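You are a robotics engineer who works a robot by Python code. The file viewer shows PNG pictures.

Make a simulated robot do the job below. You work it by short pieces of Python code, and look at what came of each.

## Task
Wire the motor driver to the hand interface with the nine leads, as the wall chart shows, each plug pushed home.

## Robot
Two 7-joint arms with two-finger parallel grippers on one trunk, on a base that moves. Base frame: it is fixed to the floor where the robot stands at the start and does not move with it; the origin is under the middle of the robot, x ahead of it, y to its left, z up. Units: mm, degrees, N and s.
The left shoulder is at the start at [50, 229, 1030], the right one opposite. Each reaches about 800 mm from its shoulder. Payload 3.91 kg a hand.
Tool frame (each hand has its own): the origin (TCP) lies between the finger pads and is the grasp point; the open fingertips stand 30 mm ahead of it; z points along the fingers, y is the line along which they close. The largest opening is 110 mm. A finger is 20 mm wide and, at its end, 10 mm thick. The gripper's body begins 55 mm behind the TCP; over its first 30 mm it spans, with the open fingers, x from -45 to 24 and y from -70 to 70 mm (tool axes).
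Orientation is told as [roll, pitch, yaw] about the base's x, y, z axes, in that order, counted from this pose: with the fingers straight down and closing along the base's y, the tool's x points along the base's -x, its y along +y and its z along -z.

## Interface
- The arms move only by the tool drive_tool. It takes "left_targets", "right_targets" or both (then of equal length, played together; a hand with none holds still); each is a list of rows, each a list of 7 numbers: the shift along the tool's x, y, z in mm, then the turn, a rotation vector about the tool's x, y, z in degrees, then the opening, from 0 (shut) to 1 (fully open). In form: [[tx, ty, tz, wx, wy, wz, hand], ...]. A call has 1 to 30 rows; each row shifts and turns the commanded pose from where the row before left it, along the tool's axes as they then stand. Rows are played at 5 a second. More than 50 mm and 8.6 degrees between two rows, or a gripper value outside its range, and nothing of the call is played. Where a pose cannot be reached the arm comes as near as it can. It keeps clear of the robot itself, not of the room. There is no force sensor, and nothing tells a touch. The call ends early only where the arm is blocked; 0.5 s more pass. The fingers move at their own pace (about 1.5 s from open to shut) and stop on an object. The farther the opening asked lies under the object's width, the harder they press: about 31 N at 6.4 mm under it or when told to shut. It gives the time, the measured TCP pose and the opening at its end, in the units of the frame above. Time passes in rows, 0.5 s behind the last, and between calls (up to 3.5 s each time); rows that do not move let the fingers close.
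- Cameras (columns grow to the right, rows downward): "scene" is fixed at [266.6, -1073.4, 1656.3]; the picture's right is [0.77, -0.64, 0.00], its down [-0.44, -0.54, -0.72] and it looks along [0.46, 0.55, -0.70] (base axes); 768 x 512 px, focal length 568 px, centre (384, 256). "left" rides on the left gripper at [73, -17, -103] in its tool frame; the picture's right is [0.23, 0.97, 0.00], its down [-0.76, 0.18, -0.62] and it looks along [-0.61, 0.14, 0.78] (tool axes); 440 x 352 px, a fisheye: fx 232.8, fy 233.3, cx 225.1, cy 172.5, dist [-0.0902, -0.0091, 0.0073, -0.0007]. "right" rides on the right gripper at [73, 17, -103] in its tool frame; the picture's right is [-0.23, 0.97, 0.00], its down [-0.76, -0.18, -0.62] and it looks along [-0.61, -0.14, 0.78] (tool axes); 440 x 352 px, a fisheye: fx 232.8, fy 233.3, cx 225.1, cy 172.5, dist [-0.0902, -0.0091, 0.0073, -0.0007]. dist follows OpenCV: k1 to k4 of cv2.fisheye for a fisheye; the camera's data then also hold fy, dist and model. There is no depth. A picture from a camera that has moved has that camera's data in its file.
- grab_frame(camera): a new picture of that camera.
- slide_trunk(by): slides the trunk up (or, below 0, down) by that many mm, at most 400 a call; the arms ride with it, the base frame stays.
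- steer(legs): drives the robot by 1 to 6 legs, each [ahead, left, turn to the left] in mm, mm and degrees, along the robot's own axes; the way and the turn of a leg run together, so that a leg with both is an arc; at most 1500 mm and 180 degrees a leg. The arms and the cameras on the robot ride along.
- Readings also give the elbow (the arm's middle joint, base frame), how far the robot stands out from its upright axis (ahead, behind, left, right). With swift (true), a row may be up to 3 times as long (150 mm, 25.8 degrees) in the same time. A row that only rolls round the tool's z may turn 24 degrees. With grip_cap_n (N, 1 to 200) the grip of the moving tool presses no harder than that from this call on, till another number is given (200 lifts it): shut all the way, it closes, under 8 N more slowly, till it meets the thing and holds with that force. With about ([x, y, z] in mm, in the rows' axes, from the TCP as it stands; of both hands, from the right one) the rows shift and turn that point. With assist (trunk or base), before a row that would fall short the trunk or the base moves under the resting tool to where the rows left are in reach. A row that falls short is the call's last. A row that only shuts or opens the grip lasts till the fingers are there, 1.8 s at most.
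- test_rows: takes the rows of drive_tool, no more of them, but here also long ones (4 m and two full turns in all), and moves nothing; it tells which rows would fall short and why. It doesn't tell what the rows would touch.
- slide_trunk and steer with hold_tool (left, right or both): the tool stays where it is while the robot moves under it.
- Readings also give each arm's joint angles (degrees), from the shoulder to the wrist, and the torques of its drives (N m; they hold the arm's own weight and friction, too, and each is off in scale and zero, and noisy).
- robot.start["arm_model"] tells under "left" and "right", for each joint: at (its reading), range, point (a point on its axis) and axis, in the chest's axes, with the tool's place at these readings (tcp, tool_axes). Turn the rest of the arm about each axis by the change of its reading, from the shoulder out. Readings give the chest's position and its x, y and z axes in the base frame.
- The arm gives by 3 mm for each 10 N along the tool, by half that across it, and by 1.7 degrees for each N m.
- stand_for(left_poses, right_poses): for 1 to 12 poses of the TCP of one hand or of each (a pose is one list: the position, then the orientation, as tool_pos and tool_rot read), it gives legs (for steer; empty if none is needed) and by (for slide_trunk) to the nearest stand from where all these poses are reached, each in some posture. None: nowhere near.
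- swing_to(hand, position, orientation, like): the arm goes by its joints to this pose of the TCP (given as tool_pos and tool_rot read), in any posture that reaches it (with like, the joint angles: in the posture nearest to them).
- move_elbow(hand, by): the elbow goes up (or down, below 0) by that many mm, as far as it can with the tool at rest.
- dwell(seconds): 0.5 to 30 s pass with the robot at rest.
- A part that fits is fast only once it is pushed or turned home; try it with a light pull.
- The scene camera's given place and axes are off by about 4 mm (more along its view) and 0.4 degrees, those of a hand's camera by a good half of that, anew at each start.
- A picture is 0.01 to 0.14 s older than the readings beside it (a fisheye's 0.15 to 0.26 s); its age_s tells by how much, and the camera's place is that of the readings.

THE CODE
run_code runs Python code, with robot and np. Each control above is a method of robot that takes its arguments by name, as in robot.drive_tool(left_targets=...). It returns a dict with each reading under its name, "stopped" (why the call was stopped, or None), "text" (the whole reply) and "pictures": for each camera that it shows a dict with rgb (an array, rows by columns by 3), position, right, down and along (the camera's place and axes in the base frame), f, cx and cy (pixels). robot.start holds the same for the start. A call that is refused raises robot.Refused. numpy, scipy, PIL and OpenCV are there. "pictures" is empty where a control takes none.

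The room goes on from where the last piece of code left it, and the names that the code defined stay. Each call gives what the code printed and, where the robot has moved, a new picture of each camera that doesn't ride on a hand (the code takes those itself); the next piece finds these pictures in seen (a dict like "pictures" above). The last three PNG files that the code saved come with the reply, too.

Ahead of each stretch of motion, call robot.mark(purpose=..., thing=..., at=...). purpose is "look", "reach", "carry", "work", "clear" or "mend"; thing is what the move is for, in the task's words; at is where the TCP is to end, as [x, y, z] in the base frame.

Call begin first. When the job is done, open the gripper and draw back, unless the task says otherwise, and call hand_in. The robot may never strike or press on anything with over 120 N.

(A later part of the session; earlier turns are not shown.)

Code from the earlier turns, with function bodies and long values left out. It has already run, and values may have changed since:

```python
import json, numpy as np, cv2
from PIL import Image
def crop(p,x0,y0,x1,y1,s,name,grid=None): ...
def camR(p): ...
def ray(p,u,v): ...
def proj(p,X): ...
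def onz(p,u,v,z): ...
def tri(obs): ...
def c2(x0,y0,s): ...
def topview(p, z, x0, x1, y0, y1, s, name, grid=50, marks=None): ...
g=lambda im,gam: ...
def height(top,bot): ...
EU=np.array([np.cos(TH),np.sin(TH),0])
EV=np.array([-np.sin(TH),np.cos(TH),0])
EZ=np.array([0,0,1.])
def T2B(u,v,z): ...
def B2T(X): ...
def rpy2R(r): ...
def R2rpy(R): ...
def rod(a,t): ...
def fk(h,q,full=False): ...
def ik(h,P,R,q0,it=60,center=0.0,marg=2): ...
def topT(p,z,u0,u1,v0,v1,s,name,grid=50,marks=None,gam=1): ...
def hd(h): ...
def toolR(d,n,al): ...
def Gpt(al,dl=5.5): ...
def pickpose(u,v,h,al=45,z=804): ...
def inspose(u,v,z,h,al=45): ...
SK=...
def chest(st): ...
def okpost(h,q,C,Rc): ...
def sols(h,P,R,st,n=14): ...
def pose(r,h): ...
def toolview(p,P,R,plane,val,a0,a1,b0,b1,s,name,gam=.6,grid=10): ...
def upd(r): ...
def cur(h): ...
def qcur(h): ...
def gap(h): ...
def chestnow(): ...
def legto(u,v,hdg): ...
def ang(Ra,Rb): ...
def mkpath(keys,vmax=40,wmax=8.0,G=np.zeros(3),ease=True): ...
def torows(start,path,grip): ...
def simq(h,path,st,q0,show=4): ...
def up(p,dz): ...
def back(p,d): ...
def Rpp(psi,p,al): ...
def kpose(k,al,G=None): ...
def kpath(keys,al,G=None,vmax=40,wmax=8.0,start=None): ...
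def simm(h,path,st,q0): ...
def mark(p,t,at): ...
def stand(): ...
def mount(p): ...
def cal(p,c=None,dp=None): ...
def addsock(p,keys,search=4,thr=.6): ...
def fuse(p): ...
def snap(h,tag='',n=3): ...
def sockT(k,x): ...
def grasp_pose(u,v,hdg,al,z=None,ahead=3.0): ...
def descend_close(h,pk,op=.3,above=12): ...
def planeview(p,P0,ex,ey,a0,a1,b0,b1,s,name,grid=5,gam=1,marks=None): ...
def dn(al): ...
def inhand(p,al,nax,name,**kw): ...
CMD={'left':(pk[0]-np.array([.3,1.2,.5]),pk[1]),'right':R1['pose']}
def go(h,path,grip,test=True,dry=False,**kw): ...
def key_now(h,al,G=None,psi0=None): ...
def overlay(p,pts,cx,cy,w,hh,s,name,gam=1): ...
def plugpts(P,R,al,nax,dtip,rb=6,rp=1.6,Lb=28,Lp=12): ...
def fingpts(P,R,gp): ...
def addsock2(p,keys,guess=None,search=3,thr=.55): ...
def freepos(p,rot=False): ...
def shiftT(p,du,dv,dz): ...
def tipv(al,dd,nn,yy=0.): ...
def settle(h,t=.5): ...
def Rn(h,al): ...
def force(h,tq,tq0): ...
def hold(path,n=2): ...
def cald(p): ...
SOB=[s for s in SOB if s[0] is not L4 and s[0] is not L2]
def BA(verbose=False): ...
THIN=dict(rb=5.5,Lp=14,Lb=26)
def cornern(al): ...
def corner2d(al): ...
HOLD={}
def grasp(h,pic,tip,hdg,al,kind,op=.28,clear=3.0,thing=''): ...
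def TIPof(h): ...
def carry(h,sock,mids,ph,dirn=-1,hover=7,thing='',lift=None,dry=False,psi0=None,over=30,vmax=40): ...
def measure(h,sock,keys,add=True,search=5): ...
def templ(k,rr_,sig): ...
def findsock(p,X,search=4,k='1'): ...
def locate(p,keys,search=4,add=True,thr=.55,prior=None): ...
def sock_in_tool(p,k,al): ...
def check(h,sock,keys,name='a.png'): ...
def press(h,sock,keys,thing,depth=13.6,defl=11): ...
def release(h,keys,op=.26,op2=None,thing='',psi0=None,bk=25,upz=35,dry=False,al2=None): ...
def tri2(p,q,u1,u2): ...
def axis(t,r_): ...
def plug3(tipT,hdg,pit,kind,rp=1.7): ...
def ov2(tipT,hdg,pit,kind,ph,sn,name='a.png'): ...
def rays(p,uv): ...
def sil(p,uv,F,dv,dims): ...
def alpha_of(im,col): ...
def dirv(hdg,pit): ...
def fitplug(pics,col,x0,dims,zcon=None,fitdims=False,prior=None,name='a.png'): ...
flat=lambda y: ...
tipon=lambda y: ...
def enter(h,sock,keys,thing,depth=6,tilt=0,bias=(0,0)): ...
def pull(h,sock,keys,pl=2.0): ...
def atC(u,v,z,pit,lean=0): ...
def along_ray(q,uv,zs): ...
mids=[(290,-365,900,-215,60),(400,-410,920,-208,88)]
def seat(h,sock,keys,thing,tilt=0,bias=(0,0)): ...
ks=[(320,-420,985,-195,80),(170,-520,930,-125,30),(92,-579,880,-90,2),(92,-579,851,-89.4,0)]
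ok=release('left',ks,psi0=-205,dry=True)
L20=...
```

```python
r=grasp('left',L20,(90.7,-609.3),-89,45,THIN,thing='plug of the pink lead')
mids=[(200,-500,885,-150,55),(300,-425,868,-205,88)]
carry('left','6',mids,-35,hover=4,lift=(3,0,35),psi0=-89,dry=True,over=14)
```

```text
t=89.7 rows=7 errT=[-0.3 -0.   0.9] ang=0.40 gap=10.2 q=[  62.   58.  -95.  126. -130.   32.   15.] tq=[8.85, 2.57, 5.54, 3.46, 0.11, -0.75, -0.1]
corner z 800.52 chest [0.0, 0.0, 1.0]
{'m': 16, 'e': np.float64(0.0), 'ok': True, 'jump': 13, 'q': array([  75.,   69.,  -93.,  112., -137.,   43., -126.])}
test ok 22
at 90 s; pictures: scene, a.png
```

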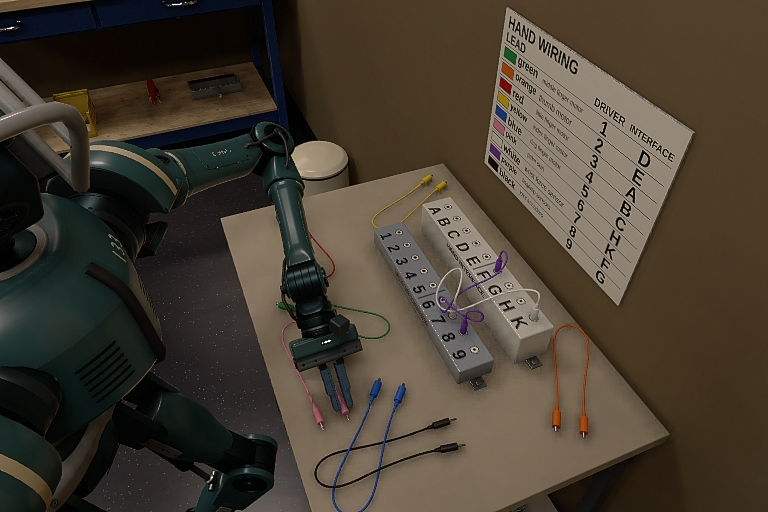

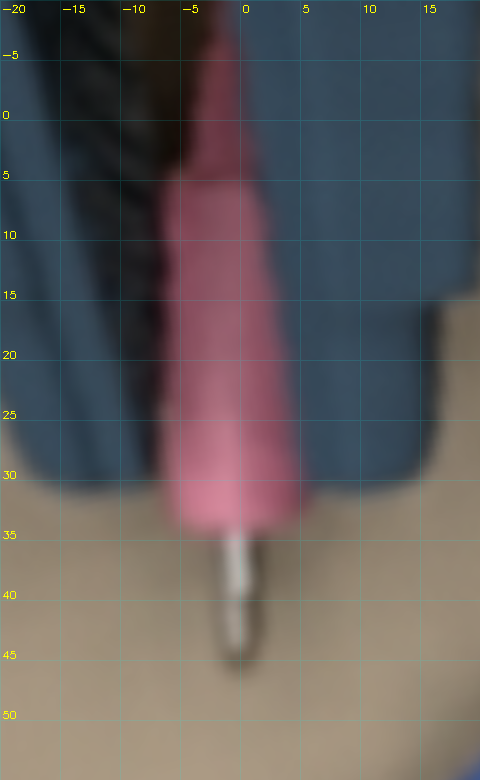

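```python
HOLD['left'].update(d=45.9,n=22.9,y=.1)
r=carry('left','6',mids,-35,hover=4,lift=(3,0,35),psi0=-89,over=14,thing='plug of the pink lead')
p=measure('left','6','3456',add=True,search=2.4)
```

```text
t=94.7 rows=24 errT=[0.4 1.  1.4] ang=0.29 gap=10.3 q=[  96.   67. -118.  112. -139.   38. -117.] tq=[9.92, -2.36, 6.6, 1.36, -0.16, -0.38, -0.07]
3:0.91 4:0.91 5:0.63 6:0.86 dpT [-0.61  0.8  -1.3 ] maxres px 0.27
tip-socket [-0.72  1.29  3.97]
at 95 s; pictures: scene, a.png, b.png
```

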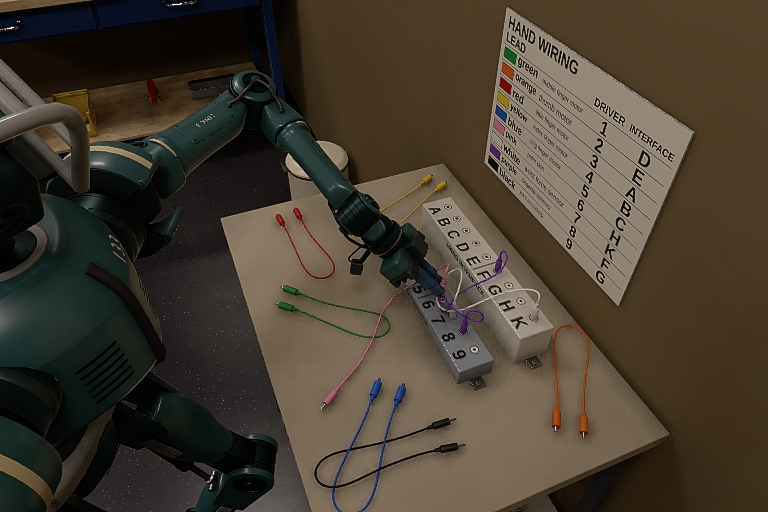

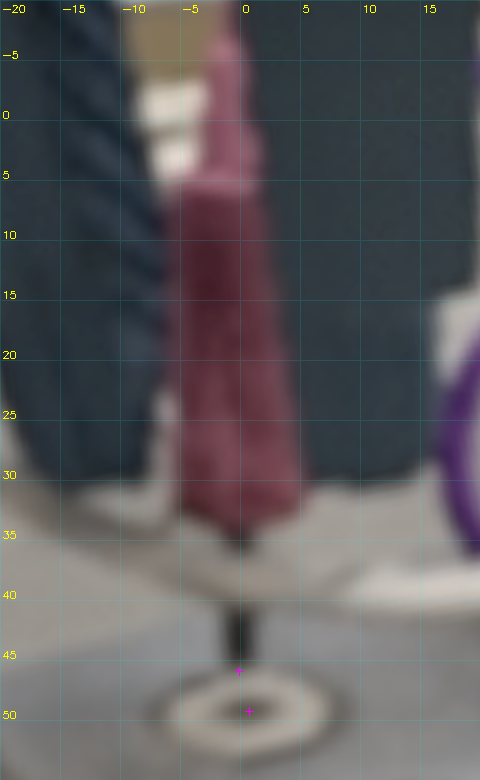

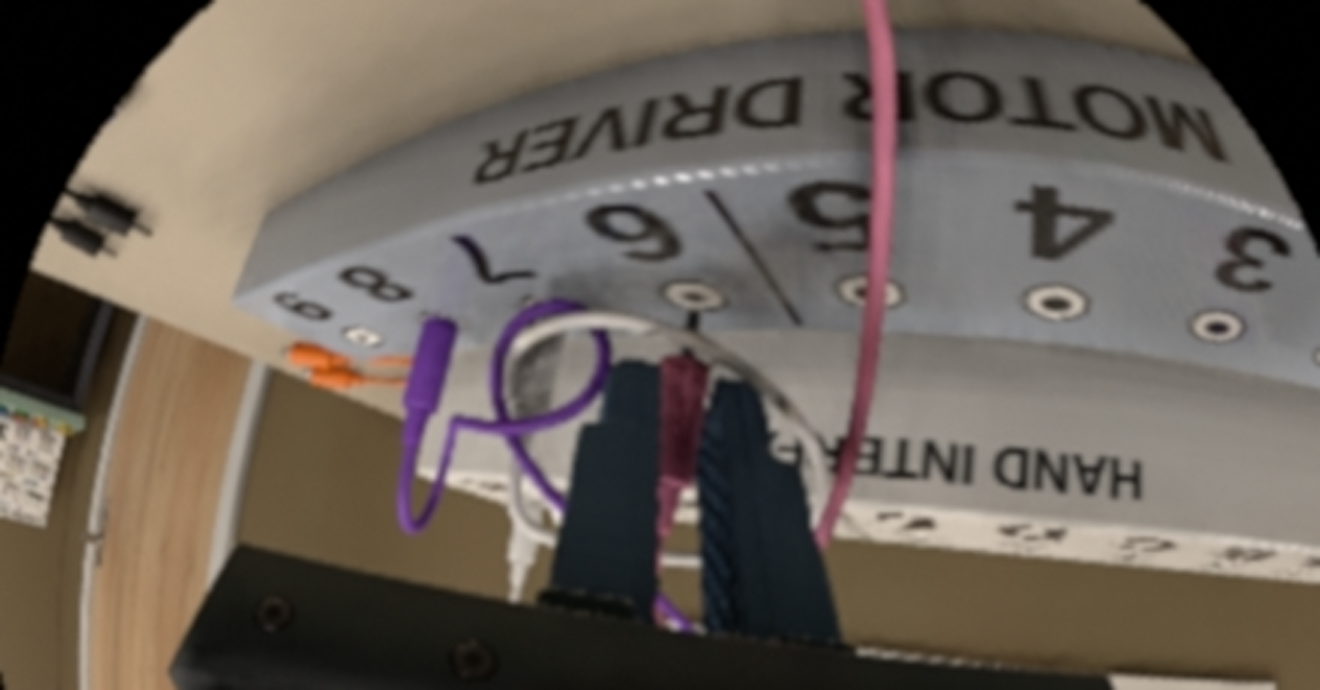

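```python
p=HOLD['left']['hov']; SOB=[s for s in SOB if s[0] is not p]; P,R=locate(p,'346',2.4); print(B2T(P+R@TIPof('left'))-SK['6'])
seat('left','6','345','plug of the pink lead')
crop(g(HOLD['left']['last']['rgb'],.7),130,60,330,220,6,'c.png')
```

```text
3:0.91 4:0.91 6:0.86 dpT [-0.7   0.74 -1.27] maxres px 0.11
[-0.81  1.23  4.01]
t=96.0 rows=6 errT=[-1.3 -0.8  5.4] ang=0.72 gap=10.3 q=[  95.   66. -117.  112. -141.   38. -115.] tq=[7.24, -2.79, 3.96, 1.36, 0.23, -0.24, -0.09]
3:0.91 4:0.88 5:0.64 dpT [ 0.52  0.45 -0.49] maxres px 0.11
tip-socket [ 0.6  -1.68 -1.32] deflT [ 0.2 -1.7  4.5] F [-1.9  1.1  6.8] chest [-7.  4.] sock(d,n,y) [44.57 21.46  1.14]
t=97.3 rows=6 errT=[ 0.5  0.7 10.7] ang=1.49 gap=10.7 q=[  93.   65. -119.  110. -146.   36. -111.] tq=[3.57, -4.69, 0.55, 2.81, 0.89, -0.51, -0.16]
3:0.84 4:0.79 5:0.43 dpT [-0.31  0.04 -0.28] maxres px 0.02
tip-socket [  2.07  -1.23 -14.25] deflT [ 0.9 -0.5 10.2] F [-1.9  4.3 14.9] chest [-18.  12.] sock(d,n,y) [31.6  20.79  0.08]
t=98.2 rows=4 errT=[ 0.7  0.9 -1. ] ang=0.47 gap=10.7 q=[  95.   65. -119.  111. -143.   36. -113.] tq=[10.63, -3.09, 7.2, 2.24, -0.04, -0.76, -0.04]
3:0.87 4:0.87 5:0.47 dpT [-0.06 -0.09 -0.06] maxres px 0.04
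tip-socket [  1.35  -0.88 -14.17] deflT [ 1.1 -0.4 -1.5] F [ 1.3  1.5 -1.6] chest [4. 0.] sock(d,n,y) [31.73 21.31  0.11]
moved out by 0.09
at 98 s; pictures: scene, a.png, b.png, c.png
```

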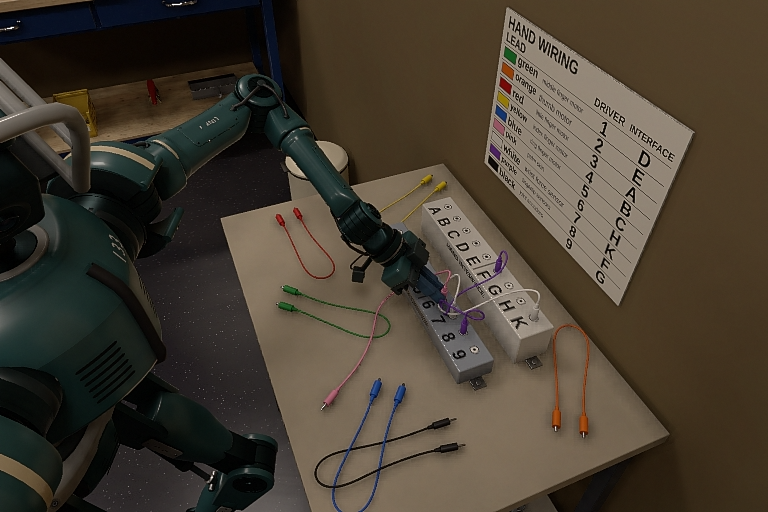

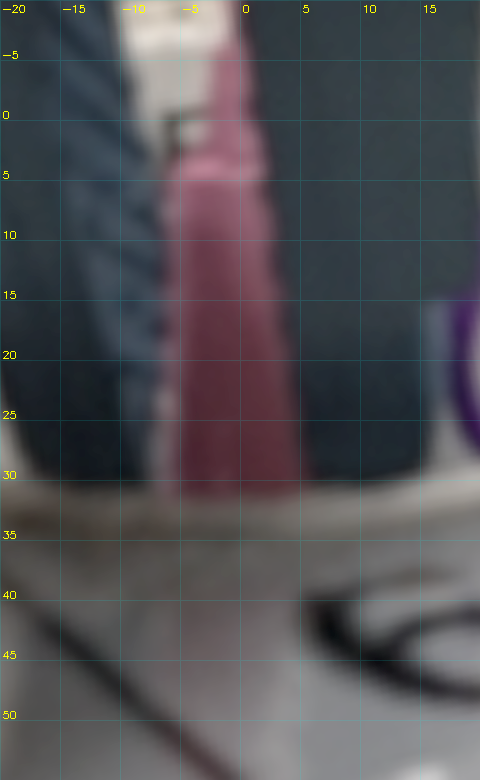

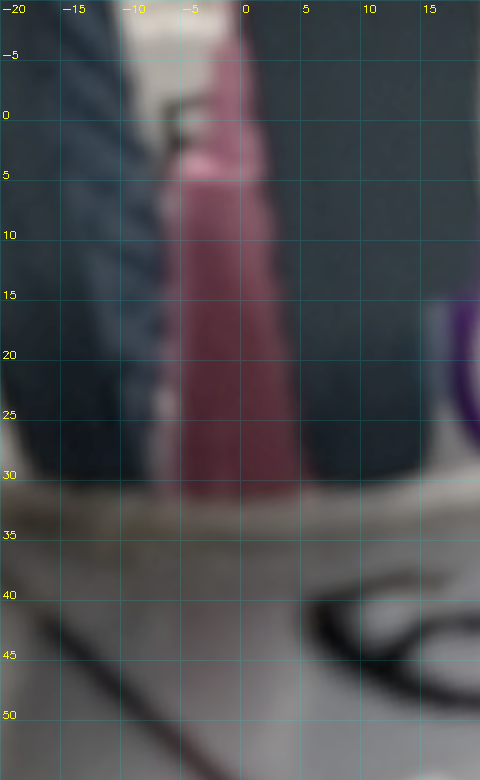

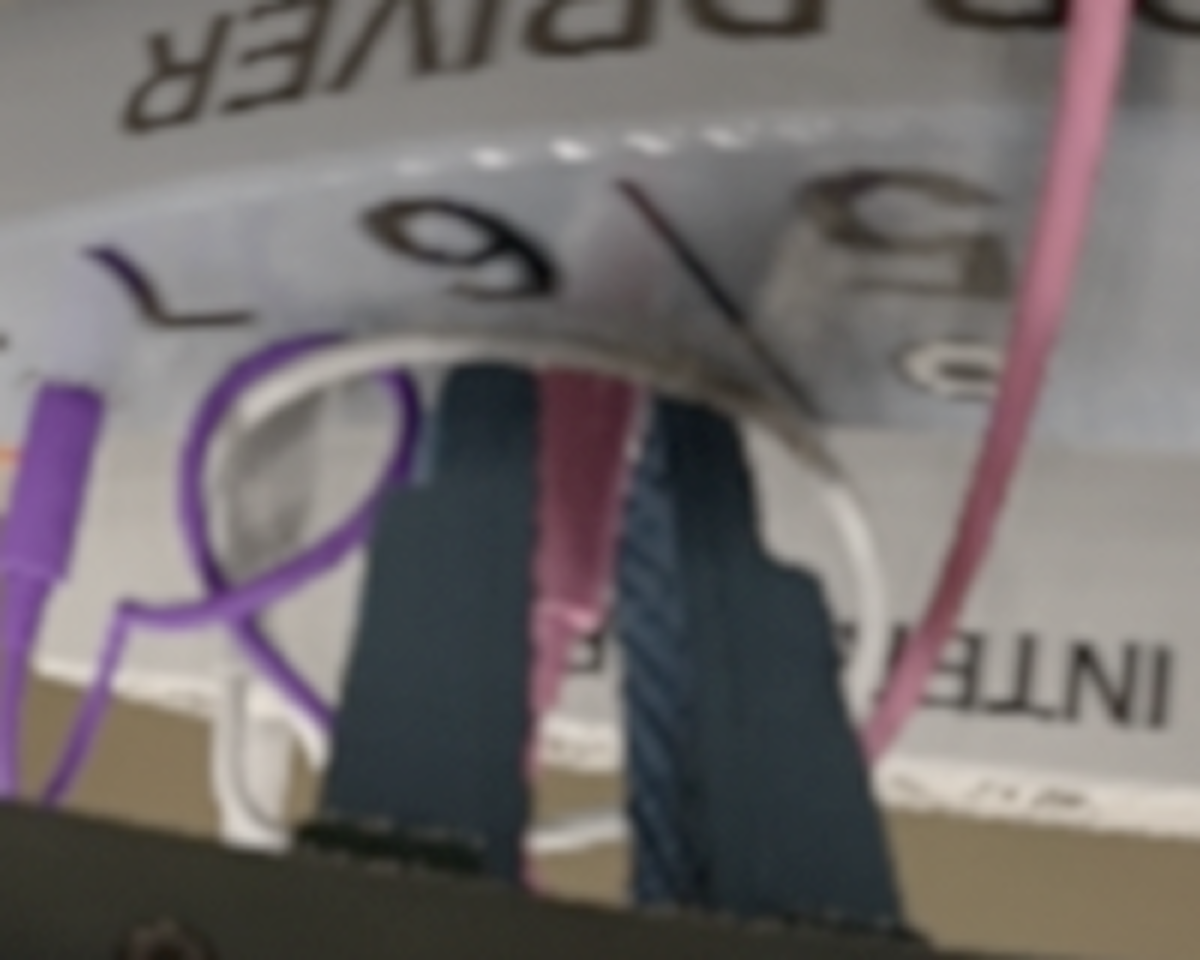

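```python
S=snap('scene'); topT(cal(S),805.5,30,150,-610,-490,7,'a.png',grid=10,gam=.7)
```

```text
at 98 s; pictures: a.png
```

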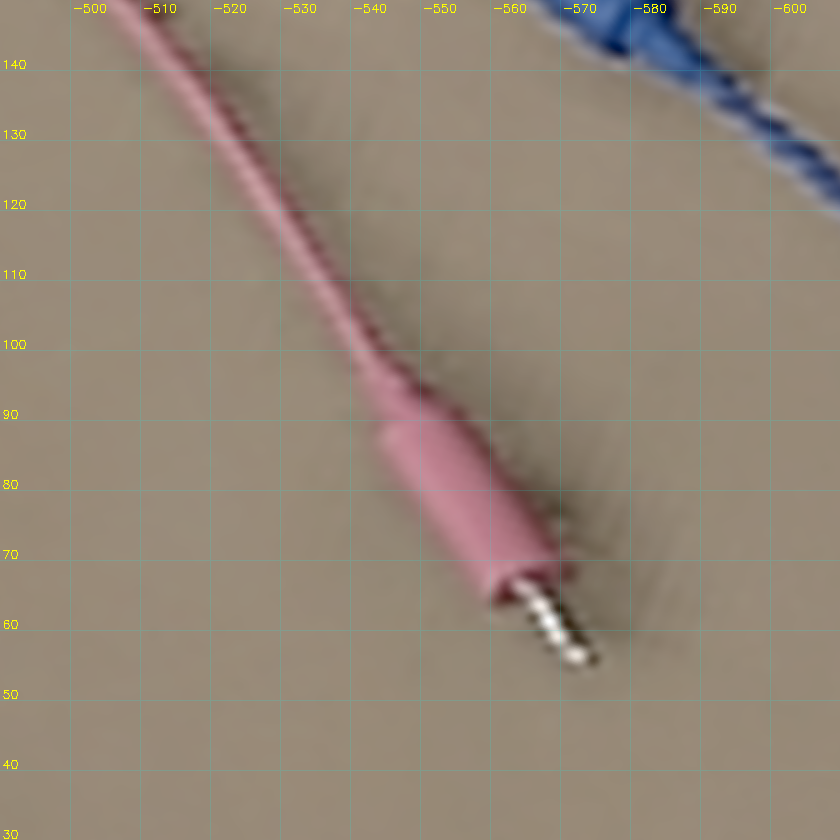

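```python
def release(h,op=.24,thing='',psi0=None,bk=30,upz=25):
    """open and back out; returns the key reached"""
    al=HOLD[h]['al']; k0=key_now(h,al,psi0=psi0); b=hd(k0[3]); b=np.array([b@EU,b@EV])
    k1=(k0[0]+bk*b[0],k0[1]+bk*b[1],k0[2]+upz,k0[3],k0[4]); path=kpath([k0,k1],al,vmax=22)
    mark('clear',thing,path[-1][0]); r=go(h,[CMD[h]]*2+path+[path[-1]],op,test=False); p=snap(h,'out'); crop(g(p['rgb'],.7),130,30,330,200,6,'c.png'); return k1
def travel(h,keys,al,op,purpose,thing,at=None,psi0=None,dry=False,vmax=42):
    k0=key_now(h,al,psi0=psi0); path=kpath([k0]+list(keys),al,vmax=vmax)
    if dry: print(np.round(k0),simm(h,path,stand(),qcur(h))); return go(h,path,op,dry=True)
    mark(purpose,thing,path[-1][0] if at is None else at); g0=gap(h)/110
    return go(h,hold(path),np.r_[np.linspace(g0,op,len(path))[:len(path)],op,op].clip(0,1))
k1=release('left',thing='plug of the pink lead',psi0=-215,bk=32,upz=22)
ks=[(215,-470,915,-190,60),(81,-555,885,-147,5),(81,-555,851,-145,0)]
ok=travel('left',ks,45,.28,'reach','',psi0=-215,dry=True)
if ok:
    travel('left',ks,45,.28,'reach','second plug of the pink lead',at=pickpose(81,-555,-145,45,805)[0],psi0=-215)
    L21=snap('left','pre pink2'); S21=snap('scene',n=8)
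    Image.fromarray(np.hstack([topT(cald(L21),805.5,40,120,-600,-520,9,None,grid=5),topT(cal(S21),805.5,40,120,-600,-520,9,None,grid=5,gam=.7)])).save('a.png')
```

```text
t=100.1 rows=6 errT=[-1.8 -0.7  0.6] ang=0.51 gap=26.6 q=[  98.   72. -119.  119. -142.   40. -116.] tq=[9.57, -1.17, 6.51, 1.05, -0.02, -0.2, -0.16]
[ 313. -441.  881. -215.   90.] {'m': 20, 'e': np.float64(0.0), 'ok': True, 'jump': 12, 'q': array([ 69.,  50., -86., 105., -62.,  67., -78.])}
test ok 16
t=104.1 rows=18 errT=[-1.  -0.7  0.5] ang=0.23 gap=30.4 q=[  82.   50. -102.  105.  -53.   60.  -82.] tq=[11.65, -0.49, 6.12, 2.27, 0.62, -0.05, -0.13]
at 104 s; pictures: scene, c.png, a.png
```

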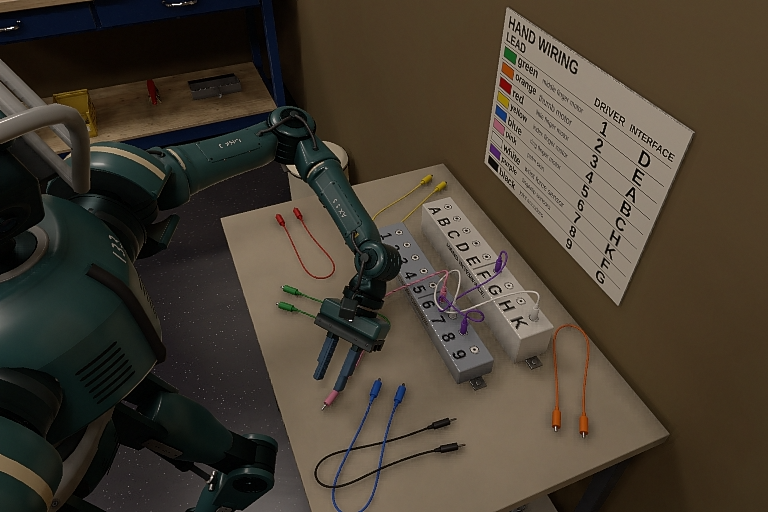

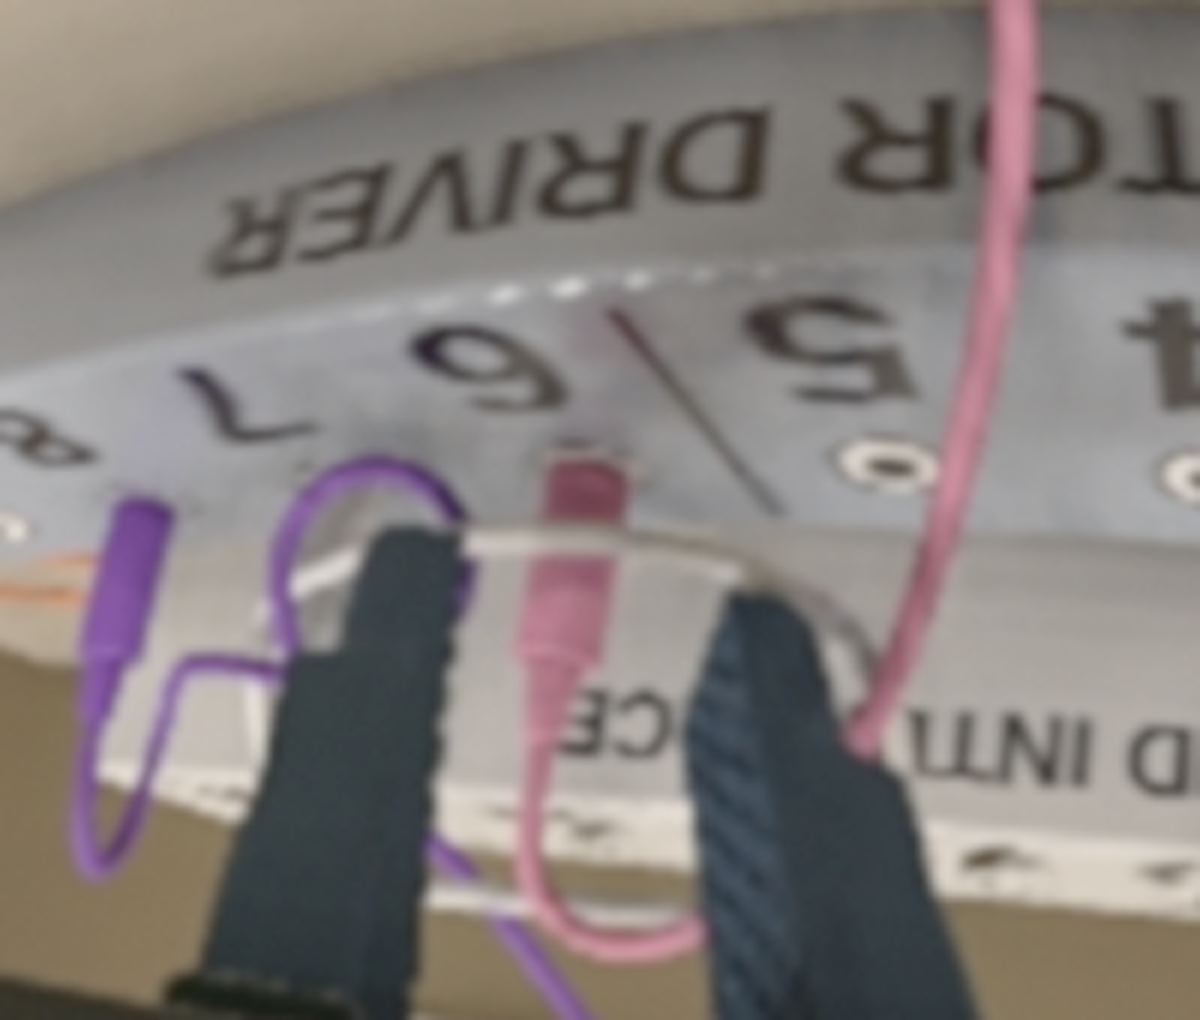

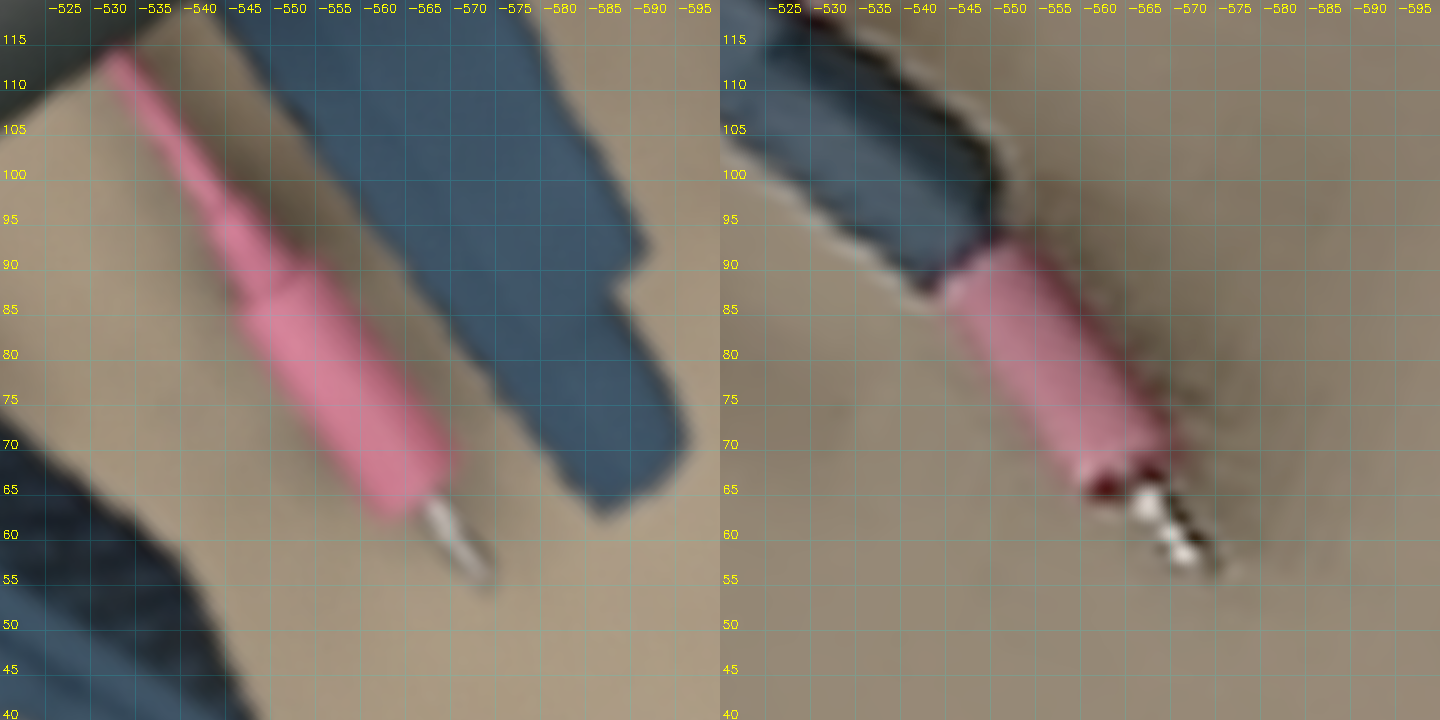

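```python
r=grasp('left',L21,(54.8,-575),-144.5,45,THIN,thing='second plug of the pink lead')
mids=[(220,-600,905,-170,60),(380,-555,965,-192,90)]
carry('left','H',mids,-15,hover=4,lift=(3,0,35),psi0=-145,dry=True,over=45)
```

```text
t=106.2 rows=7 errT=[ 1.1  1.1 -0.1] ang=0.32 gap=10.9 q=[  77.   48. -103.  101.  -55.   57.  -86.] tq=[10.53, -0.02, 5.85, 1.27, 0.35, -0.56, -0.16]
corner z 799.95 chest [-0.0002, 0.0003, 1.0]
{'m': 31, 'e': np.float64(0.0), 'ok': True, 'jump': 8, 'q': array([  90.,   40., -103.,   80., -130.,   53., -111.])}
test ok 18
at 106 s; pictures: scene, a.png
```

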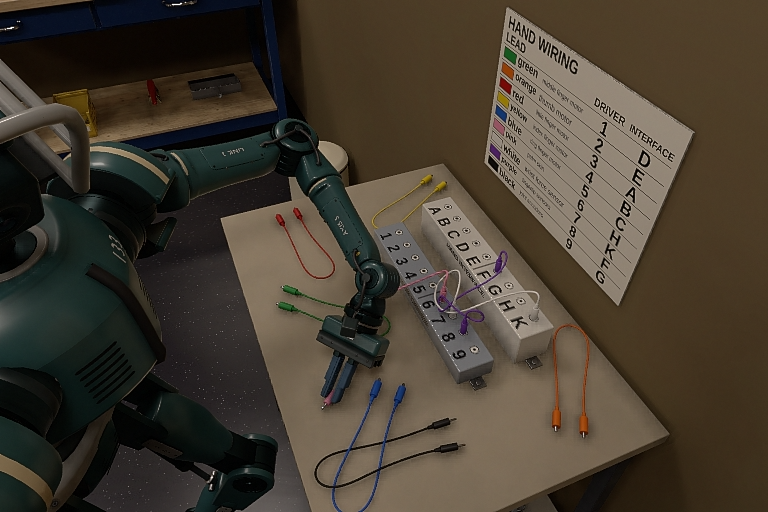

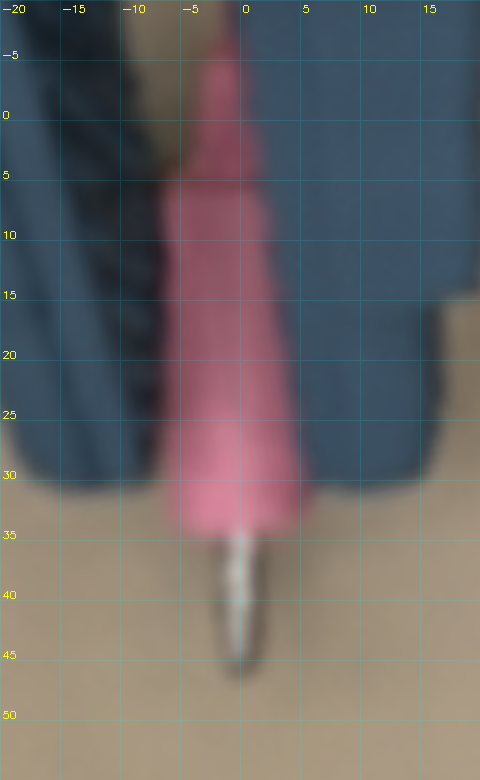

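```python
HOLD['left'].update(d=46.1,n=22.3,y=.1)
r=carry('left','H',mids,-15,hover=4,lift=(3,0,35),psi0=-145,over=45,thing='second plug of the pink lead')
p=measure('left','H','DEGH',add=True,search=2.4)
```

```text
t=110.5 rows=20 errT=[-1.6 -0.3  0.6] ang=0.31 gap=10.8 q=[ 102.   35. -123.   81. -124.   45. -102.] tq=[14.91, -2.48, 6.54, -0.23, -0.08, -0.11, -0.17]
D:0.65 E:0.72 G:0.56 H:0.61 dpT [-0.84  0.42  0.28] maxres px 0.46
tip-socket [-2.65 -0.08  4.65]
at 110 s; pictures: scene, a.png, b.png
```

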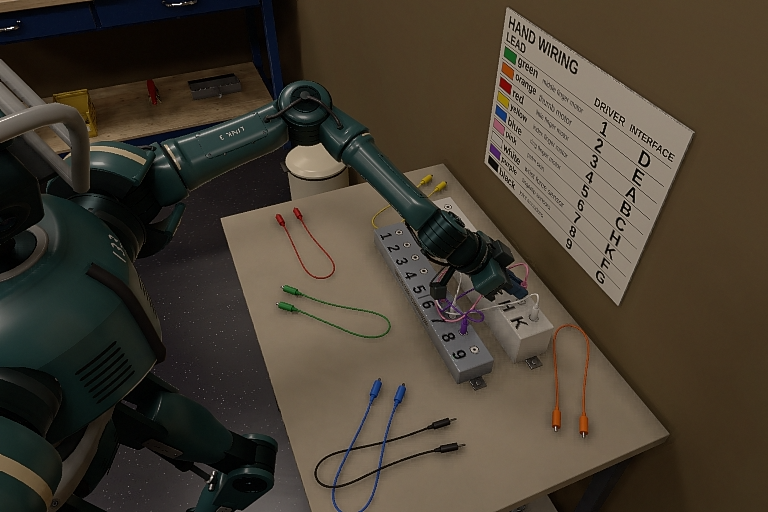

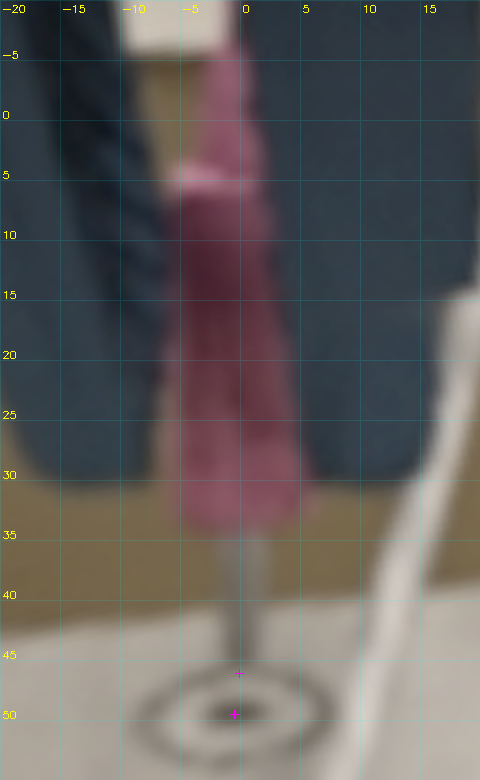

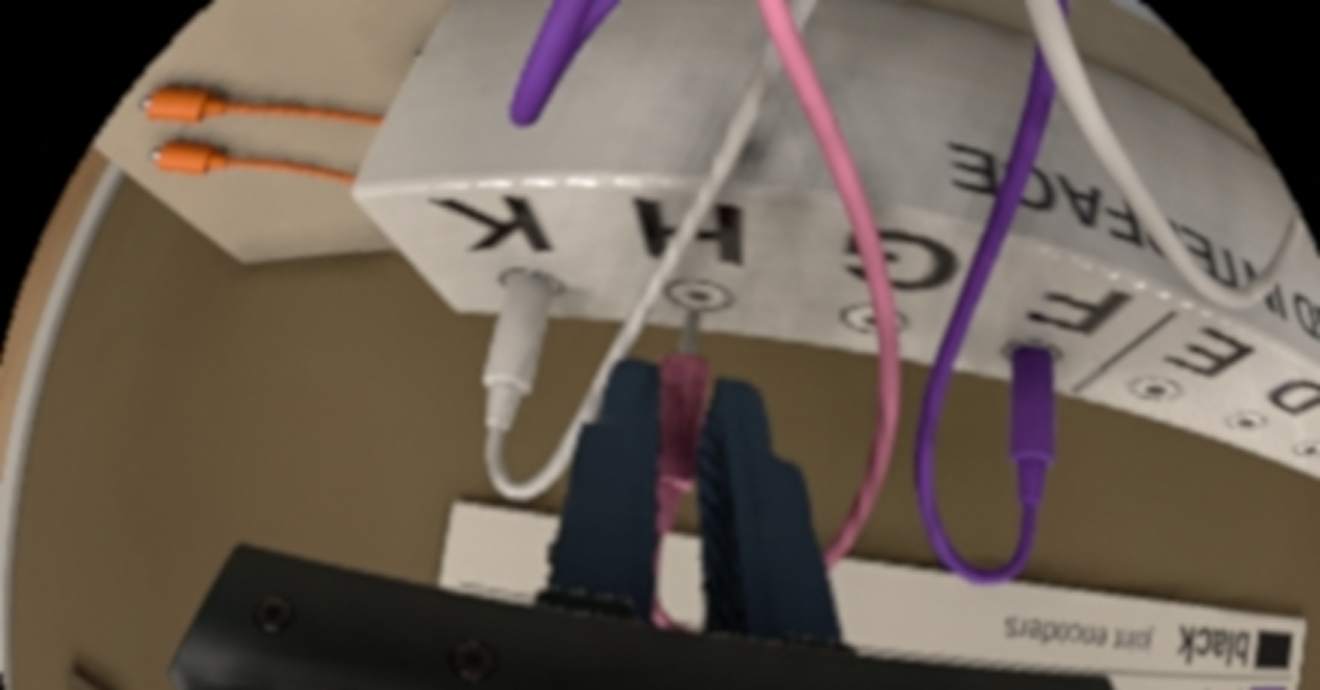

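```python
p=HOLD['left']['hov']; SOB=[s for s in SOB if s[0] is not p]; P,R=locate(p,'DEH',2.4); print(B2T(P+R@TIPof('left'))-SK['H'])
def seat(h,sock,keys,thing,tilt=0,bias=(0,0),minin=1.8):
    H=HOLD[h]; Lp=H['kind']['Lp']
    p=enter(h,sock,keys,thing,tilt=tilt,bias=bias,depth=6 if Lp>10 else 5)
    if H['e'][2]>-minin: print('NOT IN'); return False
    p=press(h,sock,keys,thing,depth=Lp-.2)
    if H['e'][2]>-Lp+1.2: print('NOT HOME'); return False
    p=pull(h,sock,keys); return True
seat('left','H','DEG','second plug of the pink lead')
```

```text
D:0.65 E:0.72 H:0.61 dpT [-0.97  0.23  0.29] maxres px 0.14
[-2.78 -0.27  4.66]
t=111.7 rows=6 errT=[-1.1 -1.3  5.8] ang=0.94 gap=10.8 q=[ 102.   34. -124.   79. -125.   44. -100.] tq=[11.84, -1.55, 3.52, 0.31, 0.27, -0.12, -0.1]
D:0.59 E:0.70 G:0.49 dpT [-0.42  0.41 -0.44] maxres px 0.03
tip-socket [ 1.78 -0.18 -1.51] deflT [ 1.2 -0.3  4.2] F [-3.2 -0.6  7.4] chest [-9.  5.] sock(d,n,y) [44.56 20.55 -0.17]
NOT IN
at 112 s; pictures: scene, a.png
```

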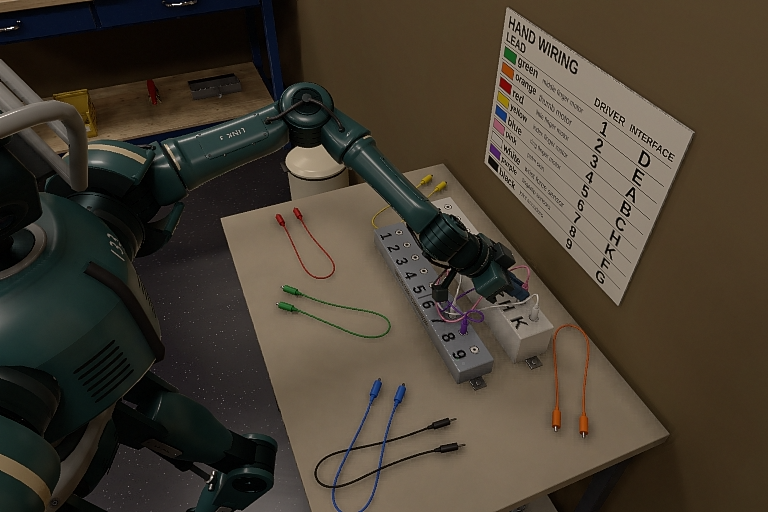

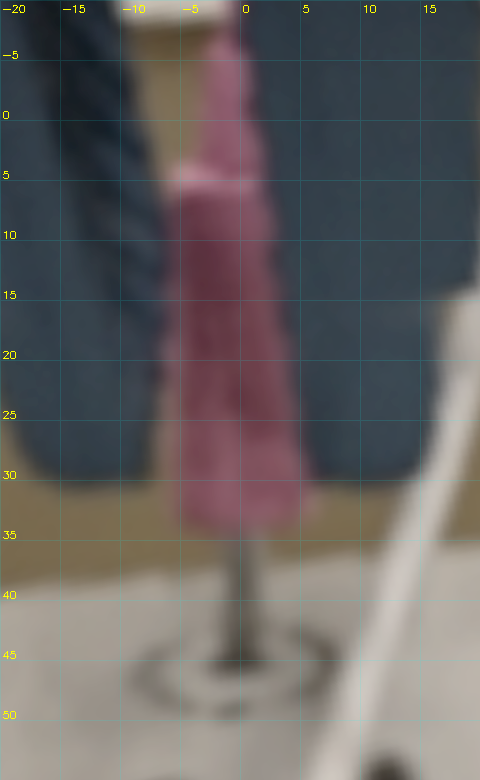

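```python
def nudge(h,sock,keys,dn_,dy=0,unload=3,down=5):
    c0=CMD[h]; sh=Rn(h,HOLD[h]['al'])*dn_+c0[1][:,1]*dy
    path=[(c0[0]+sh*.7+EZ*unload,c0[1]),(c0[0]+sh+EZ*(unload-1),c0[1]),(c0[0]+sh+EZ*(unload-down/2-.5),c0[1]),(c0[0]+sh+EZ*(unload-down),c0[1])]
    go(h,hold(path),0,test=False); return check(h,sock,keys)
def finish(h,sock,keys,thing,minin=2.2):
    H=HOLD[h]; Lp=H['kind']['Lp']
    if H['e'][2]>-minin: print('NOT IN'); return False
    press(h,sock,keys,thing,depth=Lp-.2)
    if H['e'][2]>-Lp+1.2: print('NOT HOME'); return False
    pull(h,sock,keys); return True
nudge('left','H','DEG',-1.4); finish('left','H','DEG','second plug of the pink lead')
```

```text
t=113.0 rows=6 errT=[-0.8  0.6  3.9] ang=0.54 gap=10.8 q=[ 101.   35. -124.   80. -125.   43. -100.] tq=[12.56, -2.67, 4.42, 0.11, 0.22, -0.12, -0.11]
D:0.58 E:0.71 G:0.43 dpT [-0.08 -0.33 -0.71] maxres px 0.04
tip-socket [ 0.77  0.33 -5.06] deflT [1.9 0.1 2.8] F [-2.5 -0.1  5.6] chest [-5.  3.] sock(d,n,y) [41.04 21.66 -0.43]
t=114.3 rows=6 errT=[-1.8 -1.3 11.9] ang=1.09 gap=10.8 q=[ 100.   34. -124.   79. -127.   43.  -98.] tq=[7.24, -2.54, 1.81, 1.46, 0.67, -0.47, -0.1]
D:0.56 E:0.63 G:0.36 dpT [-0.48  1.23 -0.79] maxres px 0.11
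tip-socket [  0.47   0.08 -14.47] deflT [ 0.4 -0.1 10.1] F [-7.   1.  15.5] chest [-20.  12.] sock(d,n,y) [31.62 22.07 -0.14]
t=115.2 rows=4 errT=[-0.7 -0.6 -1.1] ang=0.23 gap=10.8 q=[ 100.   34. -124.   79. -125.   43. -100.] tq=[16.46, -2.36, 6.53, -1.22, -0.31, -0.28, -0.15]
D:0.57 E:0.68 G:0.31 dpT [-0.31  0.65 -0.02] maxres px 0.03
tip-socket [  1.03   0.51 -14.33] deflT [ 1.8  0.2 -1.5] F [-2.9 -0.4 -0.2] chest [0. 1.] sock(d,n,y) [31.78 21.38 -0.71]
moved out by 0.14
at 115 s; pictures: scene, a.png, b.png
```

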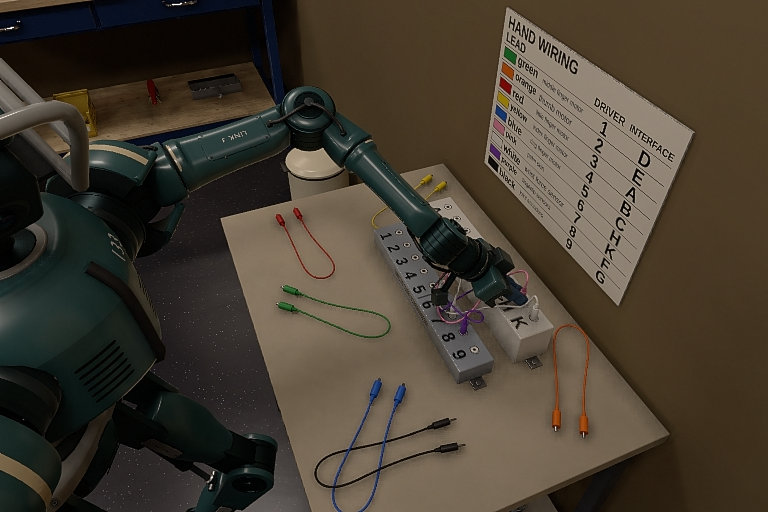

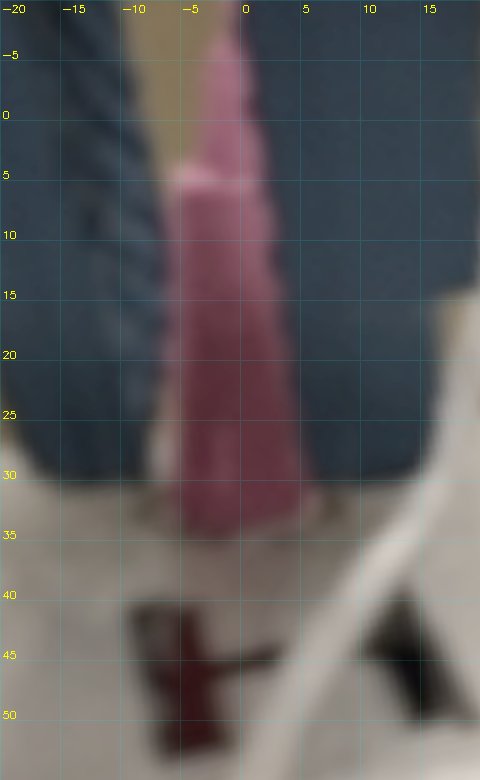

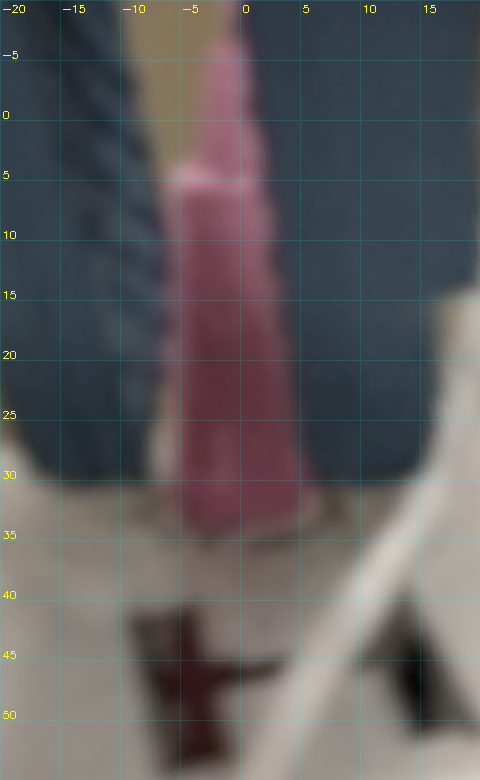

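```python
def simkeys(h,st,q0,keys,al=45,first=None):
    path=kpath(keys,al) 
    return simm(h,path,st,q0)
def job(h,st,q,pick,sock,ph,al=45,k0=None):
    u,v,psi=pick; s=SK[sock]
    a=simkeys(h,st,q,[k0,(u,v,900,psi,5),(u,v,806,psi,0)],al)
    ke=(s[0],s[1],s[2]+16,180+ph,90)
    b=simkeys(h,st,a['q'],[(u,v,806,psi,0),(u,v,850,psi,5),((u+s[0])/2,(v+s[1])/2,930,(psi+180+ph)/2,55),(s[0],s[1],s[2]+70,180+ph,90),ke],al)
    print(f"  {pick}->{sock}: pick m{a['m']} e{a['e']} {a['ok']} {a['q']} | ins m{b['m']} e{b['e']} {b['ok']} {b['q']}")
    return b['q'],(s[0]-30,s[1]-10,s[2]+70,180+ph,90)
for st in [(-288,-380,15,1130),(-288,-340,25,1130)]:
    print(st); C,Rc=chest(st); p_,r_=fk('right',qcur('right')); G=B2T(C+Rc@(p_+r_@Gpt(45))); k=(*G,180+st[2],45); q=qcur('right')
    for pick,sock,ph in [((222,-717,-8),'9',20),((190,-597,48),'5',25),((150,-570,70),'C',25),((230,-674,-2),'G',25),((83,-285,135),'1',30),((63,-328,150),'D',25)]:
        q,k=job('right',st,q,pick,sock,ph,k0=k)
for st in [(-288,-430,65,1130),(-288,-440,55,1110)]:
    print(st); q=np.array([90,40,-103,80,-130,53,-111.]); k=(400,-400,980,215,90)
    for pick,sock,ph in [((409,-741,238),'E',35),((443,-767,250),'2',35),((163,-60,92),'A',35),((120,-65,120),'3',35),((497,-58,27),'B',35),((517,-95,30),'4',35)]:
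        q,k=job('right',st,q,pick,sock,ph,k0=k,al=50 if pick[1]<-700 else 45)
```

```text
(-288, -380, 15, 1130)
  (222, -717, -8)->9: pick m2 e9.0 True [  81.   92. -116.  123. -162.   49.   90.] | ins m7 e0.0 True [  70.   74.  -91.  107. -137.   38. -129.]
  (190, -597, 48)->5: pick m17 e0.0 True [  51.   92.  -87.  120. -111.   14.    3.] | ins m20 e0.0 True [  78.   49.  -98.  103. -144.   49. -113.]
  (150, -570, 70)->C: pick m17 e0.0 True [ 53.  91. -88. 118. -63.  23. -59.] | ins m20 e0.0 True [  88.   25. -105.   65. -119.   39. -131.]
  (230, -674, -2)->G: pick m2 e6.3 True [   1.   86.  -34.  124. -162.   51.   84.] | ins m7 e0.0 True [  87.   50. -102.   78. -112.   34. -148.]
  (83, -285, 135)->1: pick m29 e0.0 True [ 65.  33. -86.  93. -68.  62. -74.] | ins m26 e0.0 True [  85.   21. -107.   84. -138.   48. -107.]
  (63, -328, 150)->D: pick m32 e0.0 True [ 67.  35. -89.  93. -64.  72. -87.] | ins m30 e0.0 True [  88.   32. -104.   70. -119.   38. -133.]
(-288, -340, 25, 1130)
  (222, -717, -8)->9: pick m2 e0.0 True [  99.  121. -131.  123. -162.   40.   73.] | ins m11 e0.0 True [  47.   95.  -74.  112. -137.   27. -126.]
  (190, -597, 48)->5: pick m16 e0.0 True [  66.  111. -109.  120.  -52.    8.  -60.] | ins m12 e0.0 True [  68.   72.  -89.  114. -146.   47. -115.]
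  (150, -570, 70)->C: pick m17 e0.0 True [  67.  110. -109.  118.  -38.   25.  -89.] | ins m15 e0.0 True [  85.   49. -100.   83. -127.   43. -127.]
  (230, -674, -2)->G: pick m2 e0.0 True [ 104.  118. -136.  125. -162.   41.   71.] | ins m10 e0.0 True [  80.   72.  -93.   88. -113.   35. -152.]
  (83, -285, 135)->1: pick m24 e0.0 True [ 60.  54. -84. 106. -68.  58. -74.] | ins m19 e0.0 True [  81.   44. -101.  100. -145.   53. -105.]
  (63, -328, 150)->D: pick m26 e0.0 True [ 62.  56. -86. 107. -64.  68. -88.] | ins m26 e0.0 True [  84.   56.  -98.   86. -125.   41. -131.]
(-288, -430, 65, 1130)
  (409, -741, 238)->E: pick m2 e19.8 True [  89.  130.  -84.  112.  -94.   64. -170.] | ins m2 e175.2 True [   1.  110.  -67.   88.  -89.   59. -170.]
  (443, -767, 250)->2: pick m2 e40.2 True [ -64.  118.  -70.   57. -162.  -54.  -94.] | ins m2 e58.9 True [ -64.  117.  -67.   59. -162.  -48.  -95.]
  (163, -60, 92)->A: pick m8 e0.0 True [  54.   66.  -77.  108. -132.   33.   30.] | ins m22 e0.0 True [  69.   92.  -86.  101. -133.   42. -118.]
  (120, -65, 120)->3: pick m17 e0.0 True [ 58.  64. -80. 101. -85.  32. -31.] | ins m5 e0.0 True [  70.  109. -103.  128. -159.   44.  -93.]
  (497, -58, 27)->B: pick m6 e0.6 True [  75.   46.  -98.   45. -127.   39.   64.] | ins m8 e22.2 True [ 87.  44. -85.  24. -90.  74. -14.]
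  (517, -95, 30)->4: pick m2 e22.0 True [ 93.  35. -93.   4. -93.  93. -66.] | ins m2 e49.9 True [ 75.  31. -89.   4. -92.  40.  12.]
(-288, -440, 55, 1110)
  (409, -741, 238)->E: pick m2 e26.5 True [  71.  113.  -66.  105.  -87.   70. -170.] | ins m2 e207.9 True [ -17.   94.  -13.   82. -106.   89. -170.]
  (443, -767, 250)->2: pick m2 e30.9 True [  58.  115.  -68.  105.  -87.   48. -170.] | ins m2 e304.0 True [ -37.  127.  -27.   83.  -79.   48. -170.]
  (163, -60, 92)->A: pick m2 e21.0 True [ -64.  145.   30.  103. -162.    8.   98.] | ins m2 e18.8 True [ -64.  145.   31.  103. -146.    8.   82.]
  (120, -65, 120)->3: pick m2 e32.9 True [-64. 145.  29. 100.  11.  12. -96.] | ins m2 e30.2 True [-64. 145.  31.  99.   2.  13. -86.]
  (497, -58, 27)->B: pick m2 e24.5 True [-64. 145.  36.  61. -66.  75. -60.] | ins m2 e128.9 True [ -64.  145.   21.   72. -105.   19.   85.]
  (517, -95, 30)->4: pick m2 e29.0 True [-29. 145. -20. 105. -10.  -8. 170.] | ins m2 e140.3 True [-64. 145.  10.  67. 162.  -3. 170.]
at 115 s; pictures: none, as the robot has not moved
```

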